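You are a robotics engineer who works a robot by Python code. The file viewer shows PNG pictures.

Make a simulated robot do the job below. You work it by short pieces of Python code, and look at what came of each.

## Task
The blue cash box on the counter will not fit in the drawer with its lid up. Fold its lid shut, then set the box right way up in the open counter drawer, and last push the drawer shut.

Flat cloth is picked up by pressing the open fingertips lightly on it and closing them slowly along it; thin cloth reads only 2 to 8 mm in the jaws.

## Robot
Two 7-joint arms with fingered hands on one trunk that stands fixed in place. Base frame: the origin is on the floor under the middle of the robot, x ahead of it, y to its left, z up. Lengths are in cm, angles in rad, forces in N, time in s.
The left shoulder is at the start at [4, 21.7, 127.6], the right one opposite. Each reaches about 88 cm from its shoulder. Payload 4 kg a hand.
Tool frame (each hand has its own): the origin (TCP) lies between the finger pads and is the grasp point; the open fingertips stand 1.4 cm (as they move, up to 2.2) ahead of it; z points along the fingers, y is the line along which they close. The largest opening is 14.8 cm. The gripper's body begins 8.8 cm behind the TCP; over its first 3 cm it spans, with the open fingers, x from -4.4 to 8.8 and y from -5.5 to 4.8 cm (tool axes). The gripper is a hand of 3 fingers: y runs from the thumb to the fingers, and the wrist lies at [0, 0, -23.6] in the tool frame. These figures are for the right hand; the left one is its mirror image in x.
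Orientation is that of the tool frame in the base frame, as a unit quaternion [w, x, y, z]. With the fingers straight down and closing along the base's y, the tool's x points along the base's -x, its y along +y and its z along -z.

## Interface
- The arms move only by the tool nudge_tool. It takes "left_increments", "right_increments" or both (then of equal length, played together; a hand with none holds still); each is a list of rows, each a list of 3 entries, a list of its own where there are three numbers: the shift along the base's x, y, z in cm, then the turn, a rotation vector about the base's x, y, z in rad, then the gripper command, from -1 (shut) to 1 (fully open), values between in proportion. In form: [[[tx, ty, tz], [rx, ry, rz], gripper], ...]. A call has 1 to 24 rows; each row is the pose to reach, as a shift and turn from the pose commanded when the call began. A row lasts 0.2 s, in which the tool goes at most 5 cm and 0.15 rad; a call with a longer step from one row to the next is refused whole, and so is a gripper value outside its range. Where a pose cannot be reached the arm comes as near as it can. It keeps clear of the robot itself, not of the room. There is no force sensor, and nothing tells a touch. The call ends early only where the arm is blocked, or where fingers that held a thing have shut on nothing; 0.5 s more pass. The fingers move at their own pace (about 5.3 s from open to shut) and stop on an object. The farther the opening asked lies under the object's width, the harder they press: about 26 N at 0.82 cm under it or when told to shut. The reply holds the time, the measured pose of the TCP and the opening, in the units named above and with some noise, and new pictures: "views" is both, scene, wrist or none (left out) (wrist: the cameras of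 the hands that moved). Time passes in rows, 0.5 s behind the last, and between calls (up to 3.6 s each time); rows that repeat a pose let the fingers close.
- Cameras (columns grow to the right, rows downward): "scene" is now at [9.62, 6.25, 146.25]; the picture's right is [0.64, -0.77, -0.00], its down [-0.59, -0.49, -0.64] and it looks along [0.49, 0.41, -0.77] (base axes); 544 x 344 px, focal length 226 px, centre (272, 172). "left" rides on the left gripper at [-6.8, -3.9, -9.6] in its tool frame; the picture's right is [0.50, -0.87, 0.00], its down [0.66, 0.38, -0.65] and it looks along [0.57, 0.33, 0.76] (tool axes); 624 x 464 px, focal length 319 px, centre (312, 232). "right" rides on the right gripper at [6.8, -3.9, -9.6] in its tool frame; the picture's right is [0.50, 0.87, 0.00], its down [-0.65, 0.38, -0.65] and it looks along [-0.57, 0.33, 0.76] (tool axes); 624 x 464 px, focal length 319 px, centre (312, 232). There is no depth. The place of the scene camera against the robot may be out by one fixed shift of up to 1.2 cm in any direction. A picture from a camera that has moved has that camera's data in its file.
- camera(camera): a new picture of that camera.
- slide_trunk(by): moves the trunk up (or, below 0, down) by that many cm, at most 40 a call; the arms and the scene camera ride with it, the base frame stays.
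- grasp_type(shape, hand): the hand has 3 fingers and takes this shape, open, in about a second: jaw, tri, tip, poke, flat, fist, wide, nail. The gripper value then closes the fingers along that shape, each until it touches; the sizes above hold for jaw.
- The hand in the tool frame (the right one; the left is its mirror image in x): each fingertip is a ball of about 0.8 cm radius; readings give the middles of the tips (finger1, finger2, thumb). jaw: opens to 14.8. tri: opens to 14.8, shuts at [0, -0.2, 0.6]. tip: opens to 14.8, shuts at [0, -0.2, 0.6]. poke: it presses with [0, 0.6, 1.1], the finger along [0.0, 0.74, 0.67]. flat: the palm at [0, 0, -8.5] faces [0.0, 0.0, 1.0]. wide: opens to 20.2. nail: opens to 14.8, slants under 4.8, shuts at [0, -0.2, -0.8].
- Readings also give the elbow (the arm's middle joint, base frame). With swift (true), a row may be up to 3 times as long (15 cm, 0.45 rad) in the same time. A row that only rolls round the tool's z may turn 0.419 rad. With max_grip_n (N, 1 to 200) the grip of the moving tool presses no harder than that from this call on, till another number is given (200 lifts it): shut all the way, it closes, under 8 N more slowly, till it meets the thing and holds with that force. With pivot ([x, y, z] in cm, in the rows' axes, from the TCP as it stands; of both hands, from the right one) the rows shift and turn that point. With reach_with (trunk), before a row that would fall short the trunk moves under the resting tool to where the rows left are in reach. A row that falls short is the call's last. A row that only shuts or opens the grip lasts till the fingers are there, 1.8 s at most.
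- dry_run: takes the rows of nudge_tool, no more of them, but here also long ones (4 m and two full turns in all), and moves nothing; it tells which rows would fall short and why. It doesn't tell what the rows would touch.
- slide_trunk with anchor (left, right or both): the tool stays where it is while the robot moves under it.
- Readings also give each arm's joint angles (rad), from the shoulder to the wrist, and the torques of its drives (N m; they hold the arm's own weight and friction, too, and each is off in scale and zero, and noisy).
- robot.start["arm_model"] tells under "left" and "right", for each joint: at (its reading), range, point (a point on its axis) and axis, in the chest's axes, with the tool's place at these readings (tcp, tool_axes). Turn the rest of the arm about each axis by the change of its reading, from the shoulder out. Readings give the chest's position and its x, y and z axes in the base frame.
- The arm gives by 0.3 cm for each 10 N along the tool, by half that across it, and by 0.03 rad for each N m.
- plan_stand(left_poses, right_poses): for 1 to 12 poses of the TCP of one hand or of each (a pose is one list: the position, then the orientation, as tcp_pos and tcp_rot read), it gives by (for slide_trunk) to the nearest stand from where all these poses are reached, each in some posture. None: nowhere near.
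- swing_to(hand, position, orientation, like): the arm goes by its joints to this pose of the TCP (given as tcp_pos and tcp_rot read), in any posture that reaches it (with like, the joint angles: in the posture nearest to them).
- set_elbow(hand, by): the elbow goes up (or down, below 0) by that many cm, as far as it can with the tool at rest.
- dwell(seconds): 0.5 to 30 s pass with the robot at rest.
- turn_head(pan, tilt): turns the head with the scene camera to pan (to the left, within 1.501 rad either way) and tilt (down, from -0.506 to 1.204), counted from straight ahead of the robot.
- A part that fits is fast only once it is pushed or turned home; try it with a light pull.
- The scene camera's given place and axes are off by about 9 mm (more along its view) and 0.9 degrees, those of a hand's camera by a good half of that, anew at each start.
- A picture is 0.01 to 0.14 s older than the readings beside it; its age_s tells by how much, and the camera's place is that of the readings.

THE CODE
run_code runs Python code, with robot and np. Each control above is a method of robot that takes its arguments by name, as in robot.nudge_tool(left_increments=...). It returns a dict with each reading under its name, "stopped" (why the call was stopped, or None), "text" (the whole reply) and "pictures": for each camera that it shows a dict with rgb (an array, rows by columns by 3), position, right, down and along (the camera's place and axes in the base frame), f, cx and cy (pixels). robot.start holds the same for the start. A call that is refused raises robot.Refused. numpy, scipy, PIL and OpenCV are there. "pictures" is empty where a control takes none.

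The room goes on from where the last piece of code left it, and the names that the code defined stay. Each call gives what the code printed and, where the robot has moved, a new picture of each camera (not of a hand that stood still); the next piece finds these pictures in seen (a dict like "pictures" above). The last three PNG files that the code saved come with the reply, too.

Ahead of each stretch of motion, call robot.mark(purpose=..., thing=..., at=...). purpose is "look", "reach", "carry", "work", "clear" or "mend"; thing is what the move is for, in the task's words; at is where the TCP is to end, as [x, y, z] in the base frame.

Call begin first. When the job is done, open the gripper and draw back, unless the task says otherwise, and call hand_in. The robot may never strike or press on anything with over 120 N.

Request:
begin()

```text
The code runs in /workdir/runs/start0.
clock: 0.0
left_tcp_pos: [35.5, 42.15, 131.12]
left_tcp_rot: [-0.001, 0.0, 1.0, -0.001]
left_gripper_width: 14.77
left_shape: jaw
left_fingertips: [[-7.11, 4.06, 0.67], [7.07, 4.14, 0.56], [0.02, -8.23, 0.59]]
left_joint angles: [-0.026, 2.342, 0.195, 1.759, -1.389, 1.881, -1.901]
left_joint torques: [6.97, 12.02, 4.91, -3.8, -0.13, -0.07, 0.02]
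left_elbow: [7.66, 47.43, 153.35]
right_tcp_pos: [31.27, 3.29, 134.02]
right_tcp_rot: [-0.001, 0.001, 1.0, 0.0]
right_gripper_width: 14.79
right_shape: jaw
right_fingertips: [[7.07, 4.1, 0.6], [-7.09, 4.12, 0.57], [0.01, -8.26, 0.65]]
right_joint angles: [2.178, 0.124, -1.255, 1.702, -1.737, 2.292, 2.501]
right_joint torques: [13.55, 2.81, 4.86, -2.88, 0.05, 0.0, 0.06]
right_elbow: [33.33, -23.35, 149.12]
trunk travel left (down, up): [-44.5, 6.1]
chest position: [0.41, 0.3, 127.55]
chest axes: [[1.0, -0.0002, -0.0033], [0.0002, 1.0, -0.0018], [0.0033, 0.0018, 1.0]]
head pan, tilt: [0.698, 0.869]
at 0 s; pictures: scene, right, left
```

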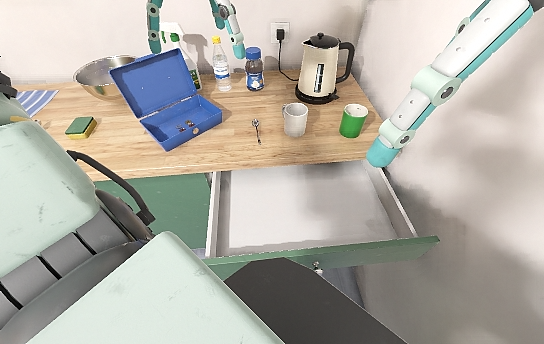

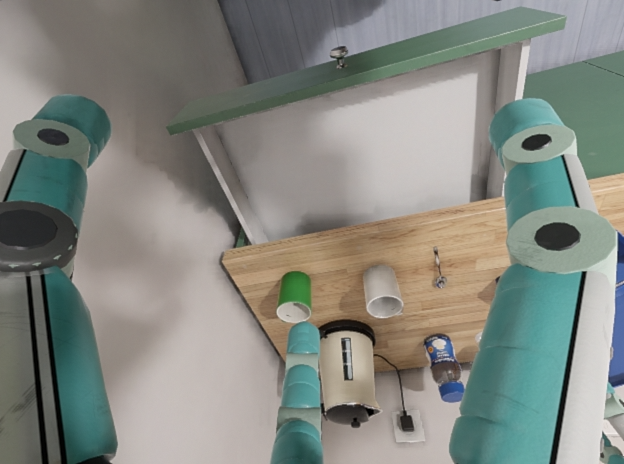

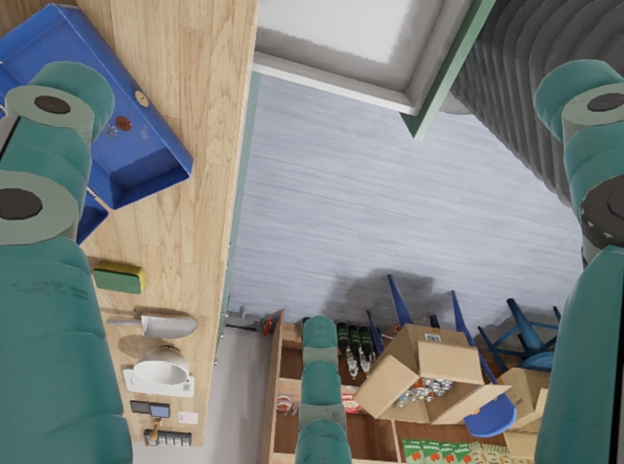

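```python
import numpy as np, cv2
from PIL import Image
S=robot.start
print(S.keys())
for k,p in S['pictures'].items():
    print(k,{a:(b if a!='rgb' else b.shape) for a,b in p.items()})
print(S['arm_model'])
def save(p,name,sc=3,box=None):
    im=Image.fromarray(np.asarray(p['rgb']).astype(np.uint8))
    if box: im=im.crop(box)
    im=im.resize((int(im.width*sc),int(im.height*sc)),Image.BICUBIC); im.save(name)
P0=S['pictures']
save(P0['scene'],'s.png',3)
save(P0['left'],'l.png',2)
save(P0['right'],'r.png',2)
```

```text
dict_keys(['stopped', 'text', 'clock', 'left_tcp_pos', 'left_tcp_rot', 'left_gripper_width', 'left_shape', 'left_fingertips', 'left_joint angles', 'left_joint torques', 'left_elbow', 'right_tcp_pos', 'right_tcp_rot', 'right_gripper_width', 'right_shape', 'right_fingertips', 'right_joint angles', 'right_joint torques', 'right_elbow', 'trunk travel left (down, up)', 'chest position', 'chest axes', 'head pan, tilt', 'pictures', 'arm_model'])
scene {'position': array([  9.62,   6.25, 146.25]), 'right': array([ 6.429e-01, -7.659e-01, -7.000e-04]), 'down': array([-0.5871, -0.4922, -0.6427]), 'along': array([ 0.4919,  0.4136, -0.7661]), 'f': 226.5, 'cx': 272.0, 'cy': 172.0, 'age_s': 0.04, 'rgb': (344, 544, 3)}
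right {'position': array([ 24.29,  -0.52, 143.8 ]), 'right': array([-4.982e-01,  8.670e-01,  4.000e-04]), 'down': array([0.6573, 0.3774, 0.6523]), 'along': array([ 0.5654,  0.3253, -0.758 ]), 'f': 319.4, 'cx': 312.0, 'cy': 232.0, 'age_s': 0.038, 'rgb': (464, 624, 3)}
left {'position': array([ 42.23,  38.4 , 140.67]), 'right': array([-0.5002, -0.8659,  0.0018]), 'down': array([-0.6544,  0.3794,  0.6541]), 'along': array([-0.567 ,  0.3261, -0.7564]), 'f': 319.4, 'cx': 312.0, 'cy': 232.0, 'age_s': 0.048, 'rgb': (464, 624, 3)}
{'left': {'at': [-0.02583, 2.34223, 0.19618, 1.75947, -1.38981, 1.88216, -1.90101], 'range': [[-1.15192, 2.96706], [-0.40143, 2.56563], [-2.56563, 2.56563], [0.03491, 2.51327], [-2.86234, 2.86234], [-2.86234, 2.86234], [-3.00197, 3.00197]], 'point': [[3.58, 14.41, 0.12], [3.58, 21.43, 0.13], [3.75, 29.27, 7.78], [7.11, 47.16, 25.99], [16.28, 46.81, 27.97], [34.47, 41.75, 27.68], [34.5, 41.77, 22.18]], 'axis': [[0.0, -1.0, -0.0018], [0.9997, 0.0, -0.0225], [-0.0157, -0.7157, -0.6982], [0.179, 0.685, -0.7062], [-0.9633, 0.2679, 0.0156], [-0.2836, 0.8179, 0.5006], [-0.0057, -0.0025, 1.0]], 'slides': [False, False, False, False, False, False, False], 'tcp': [34.61, 41.81, 4.11], 'tool_axes': [[-1.0, 0.0001, -0.0057], [0.0, 1.0, 0.0025], [0.0057, 0.0025, -1.0]]}, 'right': {'at': [2.17887, 0.12357, -1.25489, 1.70135, -1.73573, 2.29162, 2.50053], 'range': [[-1.15192, 2.96706], [-0.40143, 2.56563], [-2.56563, 2.56563], [0.03491, 2.51327], [-2.86234, 2.86234], [-2.86234, 2.86234], [-3.00197, 3.00197]], 'point': [[3.58, -14.87, 0.07], [3.58, -21.88, 0.06], [12.49, -23.25, 6.29], [33.02, -23.59, 21.82], [33.74, -15.14, 25.84], [30.2, 2.82, 30.49], [30.23, 2.84, 24.99]], 'axis': [[0.0, -1.0, -0.0018], [0.574, 0.0015, -0.8189], [0.8126, -0.1243, 0.5693], [-0.5769,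 -0.3097, 0.7558], [-0.1875, 0.9508, 0.2465], [-0.6908, 0.52, -0.5023], [0.0053, 0.0029, -1.0]], 'slides': [False, False, False, False, False, False, False], 'tcp': [30.32, 2.89, 6.92], 'tool_axes': [[-1.0, 0.0011, -0.0053], [0.0011, 1.0, 0.0029], [0.0053, 0.0029, -1.0]]}}
at 0 s; pictures: s.png, l.png, r.png
```

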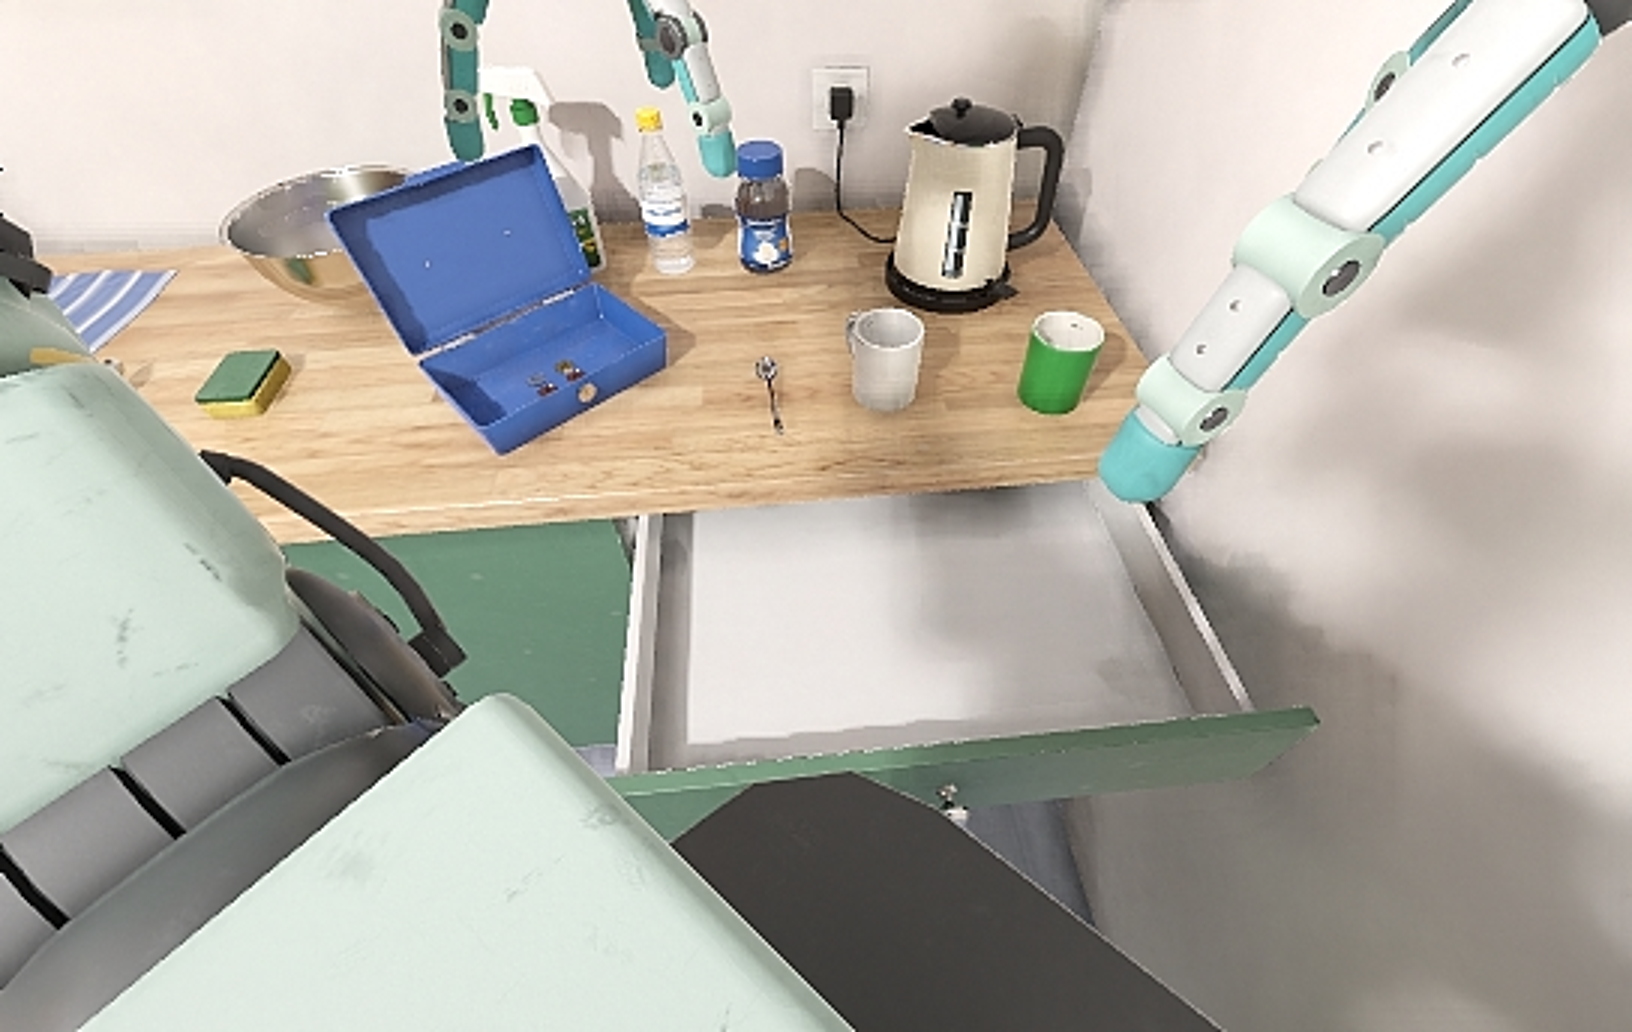

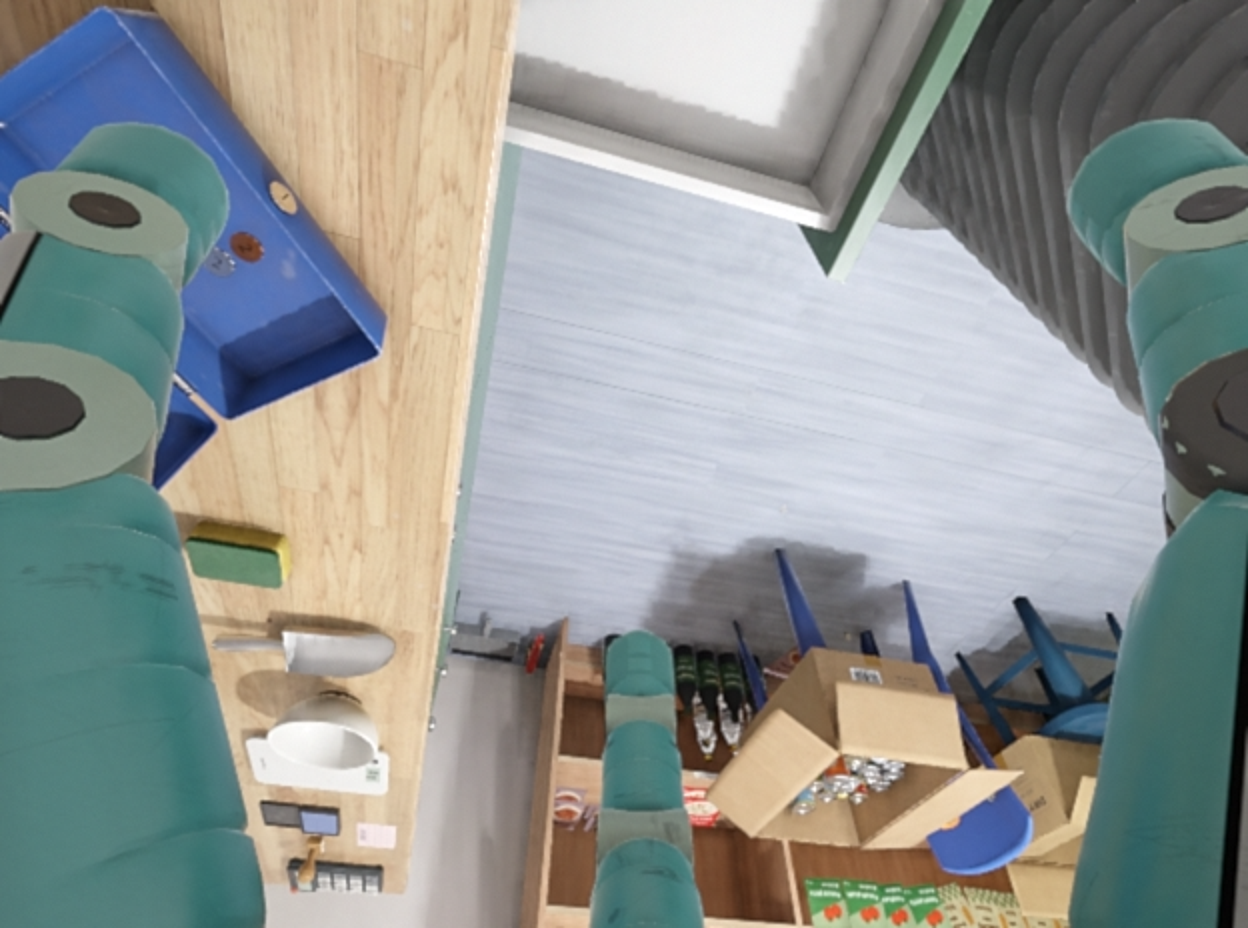

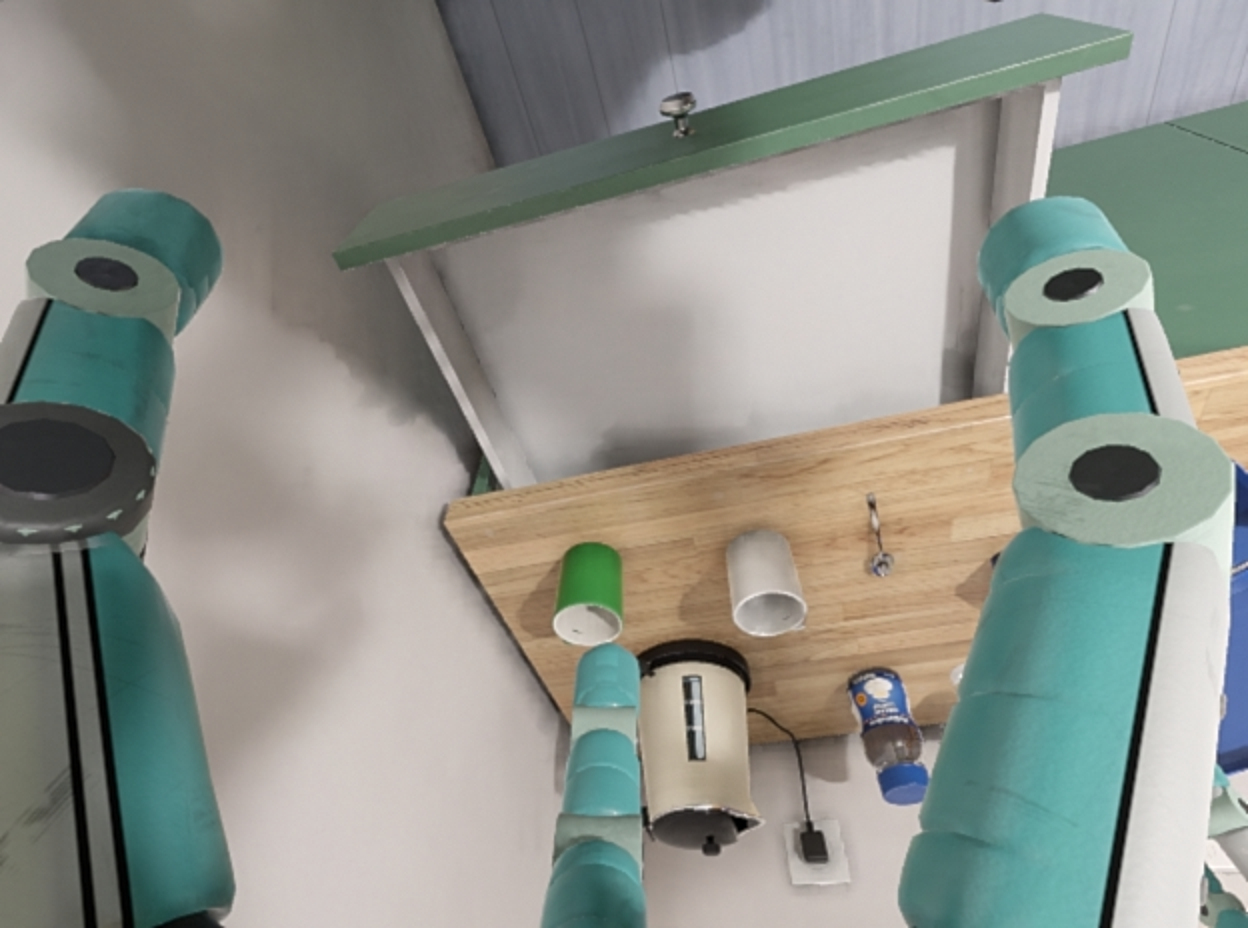

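```python
from PIL import ImageDraw
def zoom(p,name,box,sc=8,step=10,pts=None,lines=None):
    im=Image.fromarray(np.asarray(p['rgb']).astype(np.uint8)).crop(box)
    im=im.resize((int(im.width*sc),int(im.height*sc)),Image.BICUBIC)
    d=ImageDraw.Draw(im)
    for x in range((box[0]//step+1)*step,box[2],step):
        d.line([((x-box[0])*sc,0),((x-box[0])*sc,8)],fill='red'); d.text(((x-box[0])*sc+2,8),str(x),fill='red')
        for y in range((box[1]//step+1)*step,box[3],step):
            X=(x-box[0])*sc;Y=(y-box[1])*sc
            d.ellipse([X-1,Y-1,X+1,Y+1],fill='red')
    for y in range((box[1]//step+1)*step,box[3],step):
        d.line([(0,(y-box[1])*sc),(8,(y-box[1])*sc)],fill='red'); d.text((10,(y-box[1])*sc-4),str(y),fill='red')
    if pts is not None:
        for q in pts:
            u,v=proj(p,q); X=(u-box[0])*sc;Y=(v-box[1])*sc
            d.ellipse([X-3,Y-3,X+3,Y+3],outline='yellow')
    if lines is not None:
        for a,b in lines:
            u,v=proj(p,a);u2,v2=proj(p,b)
            d.line([((u-box[0])*sc,(v-box[1])*sc),((u2-box[0])*sc,(v2-box[1])*sc)],fill='yellow')
    im.save(name)
def ray(p,u,v):
    d=np.array(p['along'])+np.array(p['right'])*(u-p['cx'])/p['f']+np.array(p['down'])*(v-p['cy'])/p['f']
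    return np.array(p['position'],float),d/np.linalg.norm(d)
def proj(p,q):
    d=np.array(q,float)-np.array(p['position']); z=d@p['along']
    return np.array([p['cx']+p['f']*(d@p['right'])/z,p['cy']+p['f']*(d@p['down'])/z])
def onz(p,u,v,z):
    o,d=ray(p,u,v); return o+d*(z-o[2])/d[2]
def tri(*obs):
    A=np.zeros((3,3));b=np.zeros(3);R=[]
    for p,u,v in obs:
        o,d=ray(p,u,v);M=np.eye(3)-np.outer(d,d);A+=M;b+=M@o;R.append((o,M))
    x=np.linalg.solve(A,b); return x.round(2),[round(float(np.linalg.norm(M@(x-o))),2) for o,M in R]
def avgpic(cam,n=6):
    ps=[robot.camera(camera=cam)['pictures'][cam] for i in range(n)]
    p=dict(ps[0]); p['rgb']=np.mean([q['rgb'] for q in ps],axis=0)
    for k in ['position','right','down','along']: p[k]=np.mean([q[k] for q in ps],axis=0)
    return p
A0={c:avgpic(c,4) for c in ['scene','left','right']}
zoom(A0['scene'],'s.png',(95,35,245,165),9)
zoom(A0['left'],'l.png',(0,0,270,270),5)
zoom(A0['right'],'r.png',(150,0,624,300),3,step=20)
```

```text
at 0 s; pictures: s.png, l.png, r.png
```

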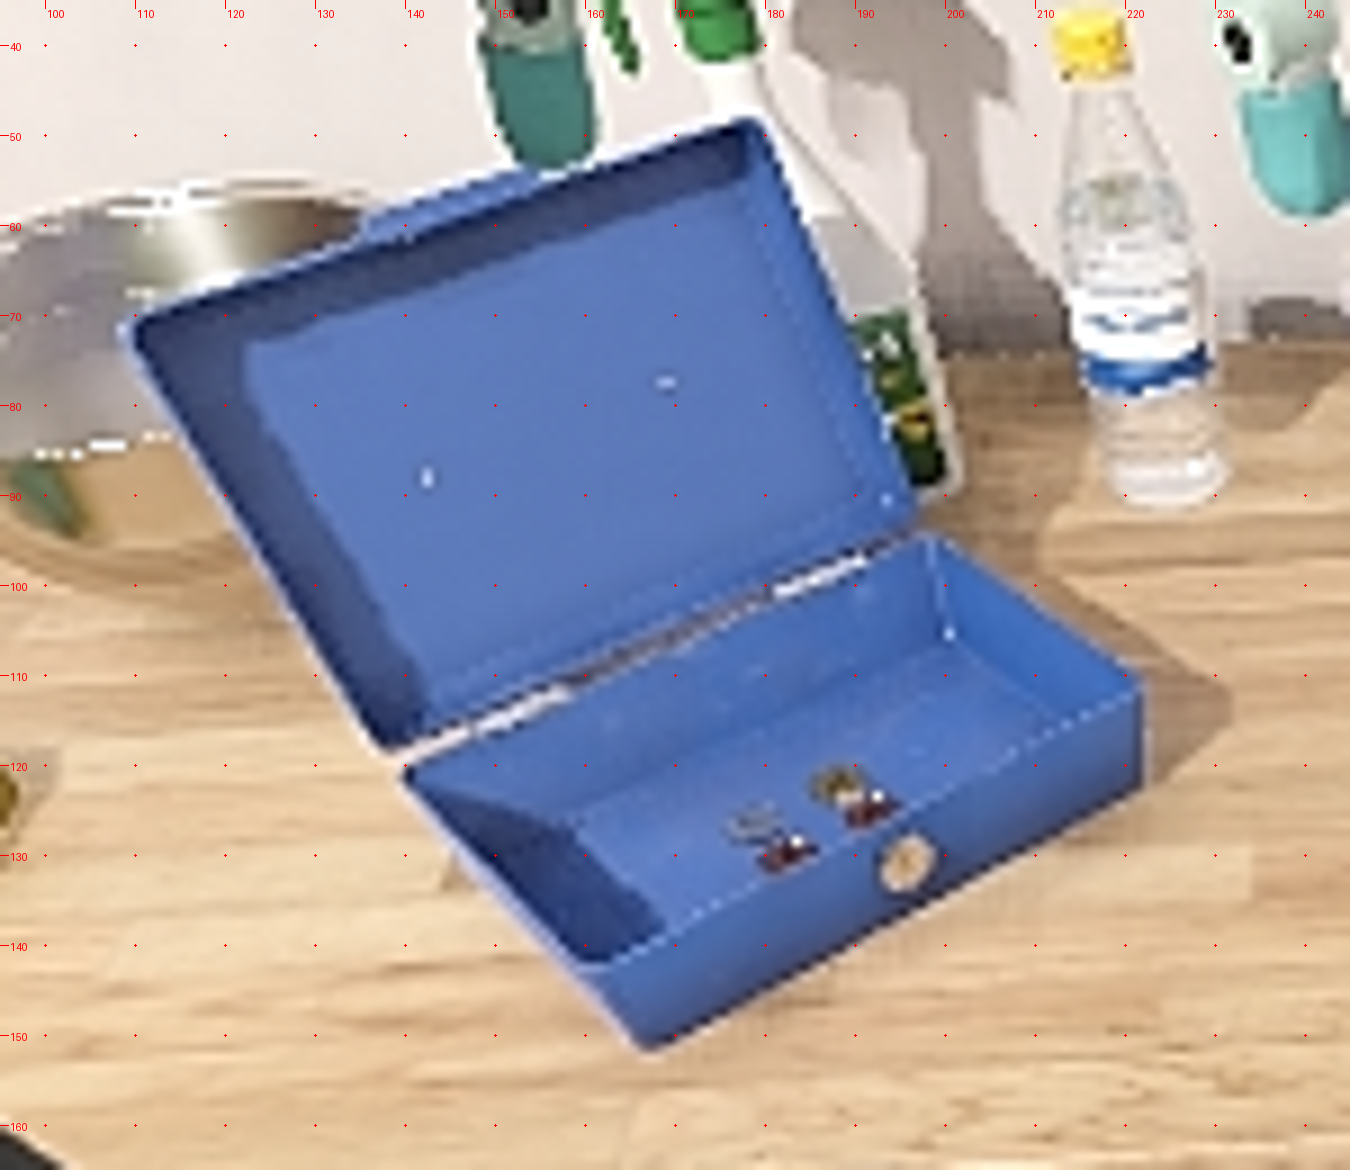

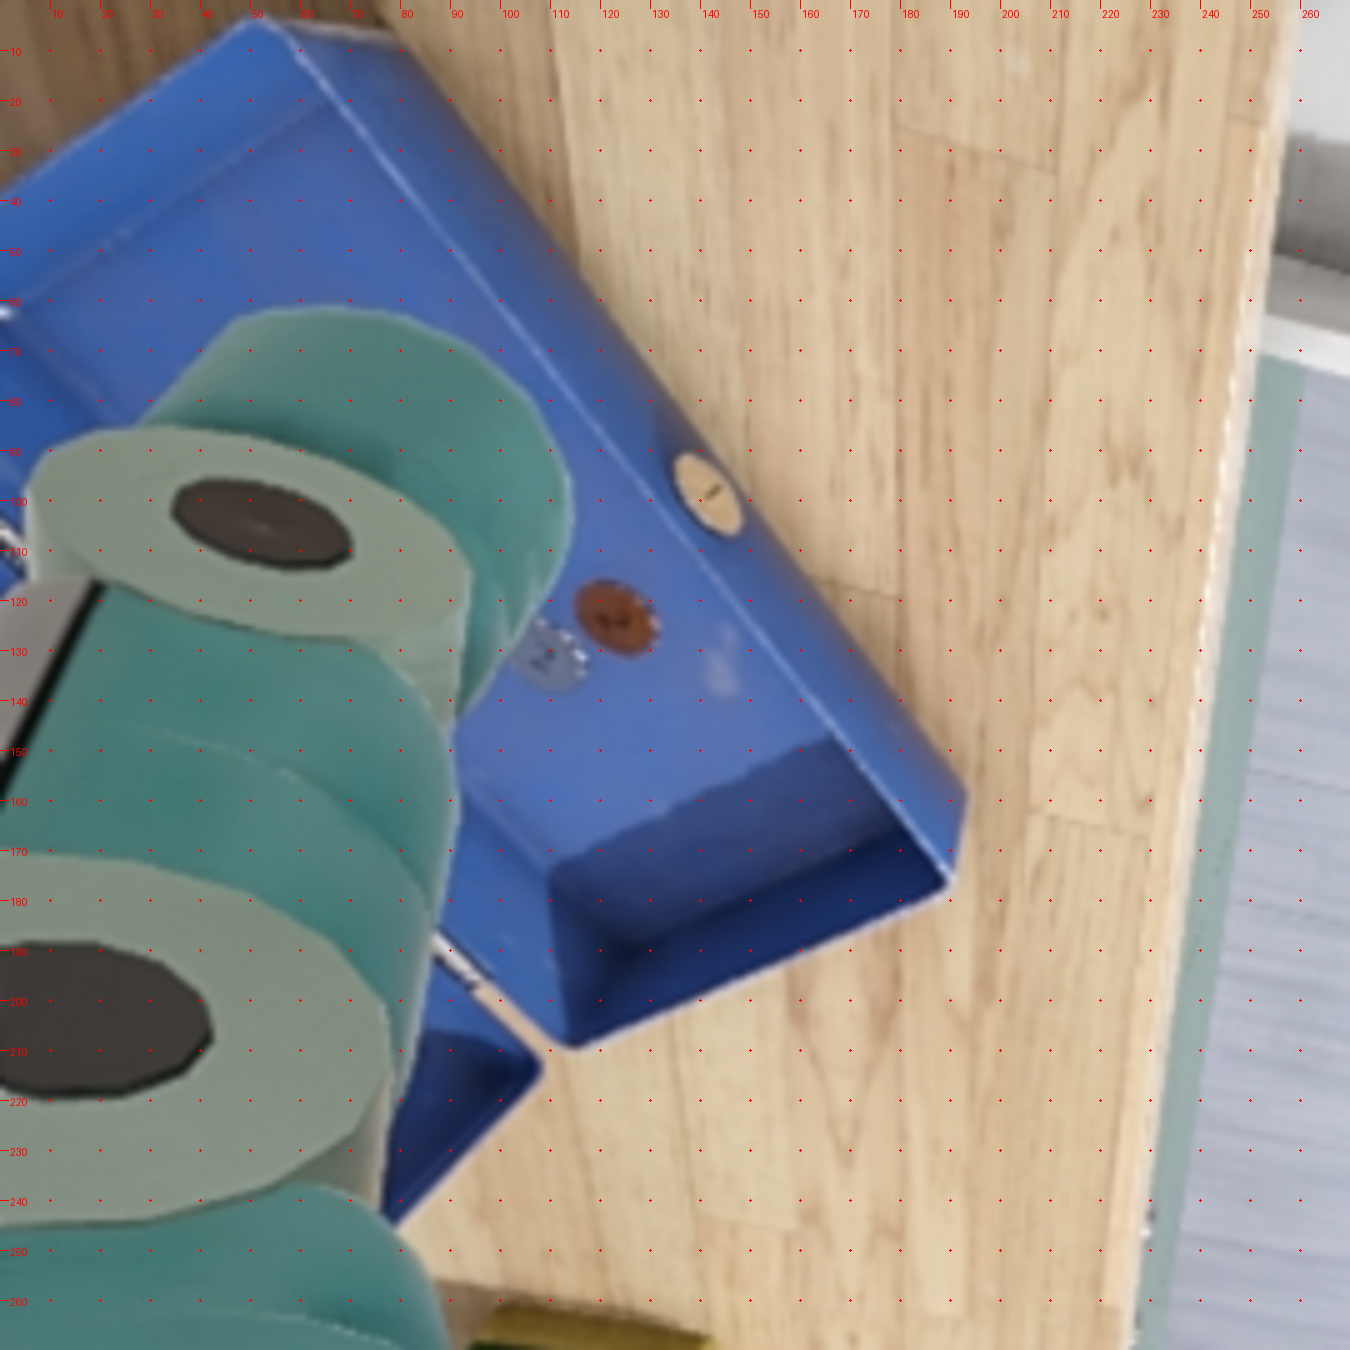

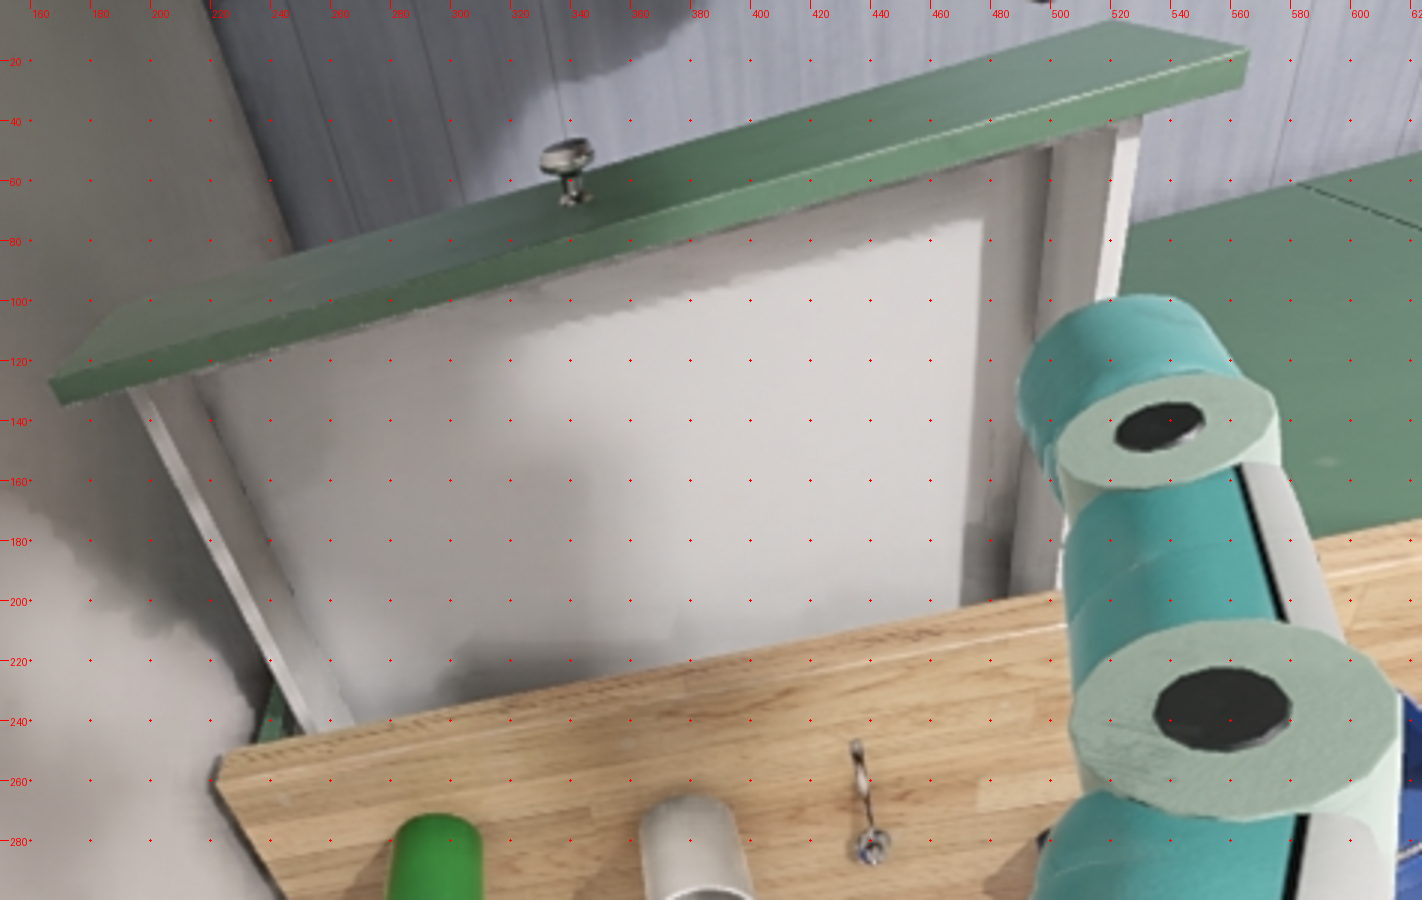

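```python
s,l,r=A0['scene'],A0['left'],A0['right']
print('FL top',tri((s,160,143),(l,190.5,177.5)))
print('FL bot',tri((s,167,152),(l,194,158)))
print('BL top',tri((s,138.5,120.5),(l,113,211)))
print('FR top',tri((s,222.5,111),(l,53,2)))
print('FR bot',tri((s,222.5,122.5),(l,79,7)))
print('lock',tri((s,195.8,130.8),(l,141.7,98.8)))
print('coin',tri((s,182.5,130),(l,123,123.5)))
print('spoon bowl',tri((s,255.5,123),(r,440.5,282)))
print('spoon end',tri((s,259.8,144),(r,435,247)))
print('drawer front R top',tri((s,440,240.5),(r,166,127)))
print('drawer front R top in',tri((s,437,235.5),(r,170,135)))
print('drawer front L top in',tri((l,415,139.5),(r,564,28.5)))
print('drawer front L top',tri((l,422,139.5),(r,566.5,16)))
print('knob',tri((s,319,271),(r,339,52)))
zoom(s,'s.png',(190,140,460,300),6)
zoom(l,'l.png',(240,0,520,160),5)
```

```text
FL top (array([28.23, 69.44, 95.45]), [0.29, 0.29])
FL bot (array([29.16, 69.73, 90.35]), [0.44, 0.44])
BL top (array([30.  , 86.54, 95.1 ]), [0.22, 0.22])
FR top (array([53.21, 66.42, 95.81]), [0.54, 0.54])
FR bot (array([52.62, 67.23, 90.46]), [0.45, 0.45])
lock (array([40.75, 67.48, 93.65]), [0.37, 0.37])
coin (array([39.49, 74.96, 90.79]), [0.43, 0.43])
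spoon bowl (array([62.38, 59.36, 89.37]), [0.75, 0.75])
spoon end (array([54.25, 49.75, 89.1 ]), [0.54, 0.54])
drawer front R top (array([ 56.46, -11.55,  89.45]), [0.15, 0.15])
drawer front R top in (array([ 57.92, -10.71,  88.88]), [0.18, 0.18])
drawer front L top in (array([12.96, 35.02, 89.48]), [0.09, 0.09])
drawer front L top (array([11.94, 34.02, 89.09]), [0.27, 0.27])
knob (array([32.31,  9.11, 82.67]), [0.54, 0.54])
at 0 s; pictures: s.png, l.png
```

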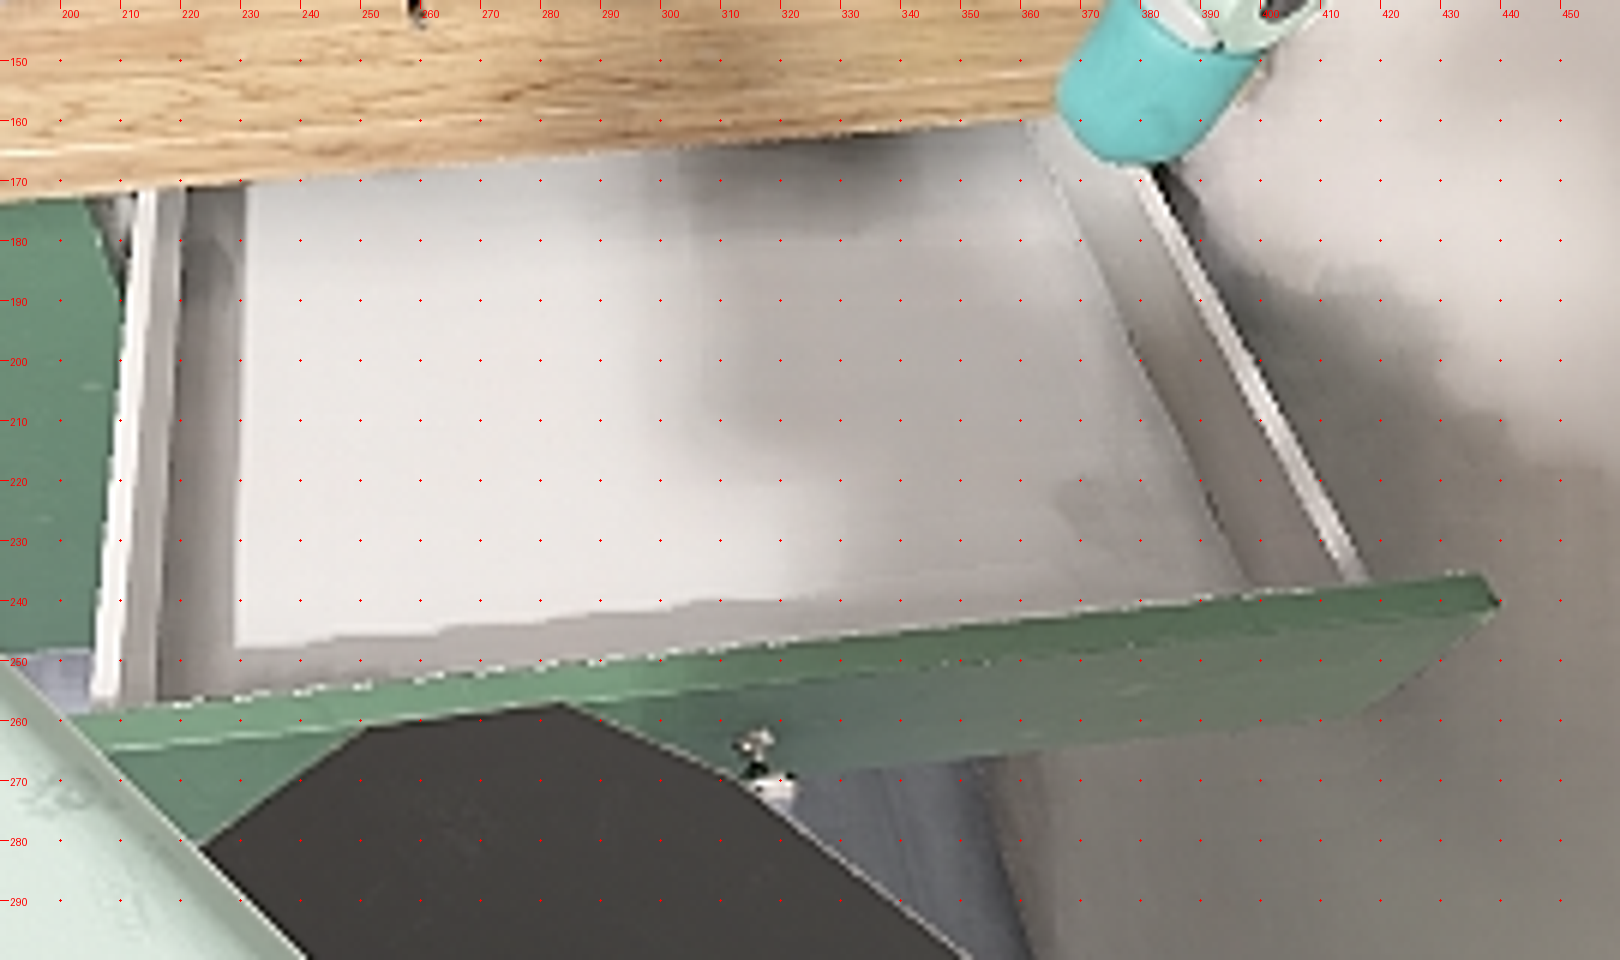

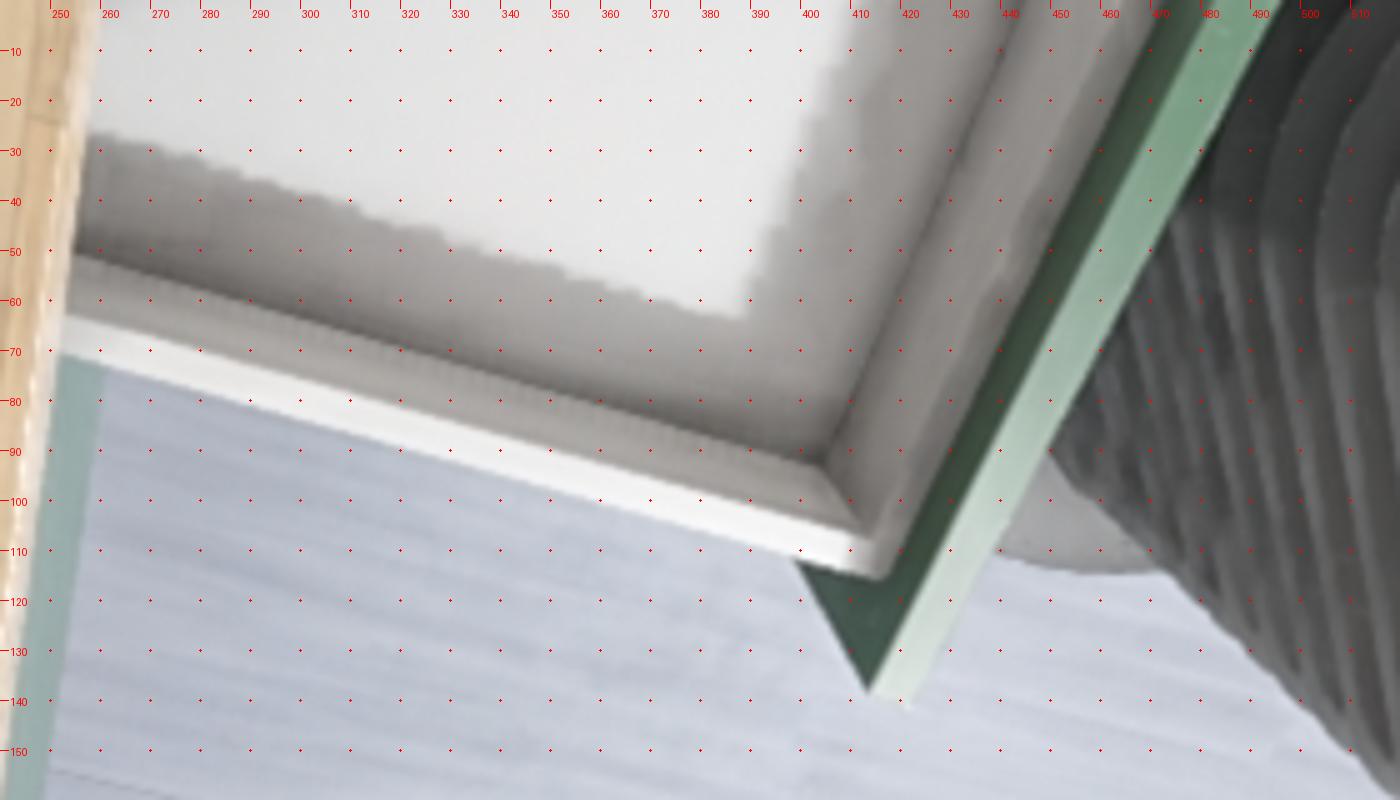

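```python
zoom(s,'s.png',(40,0,420,200),4)
zoom(r,'r.png',(200,160,624,464),3.5)
zoom(l,'l.png',(60,200,340,464),5)
```

```text
at 0 s; pictures: s.png, r.png, l.png
```

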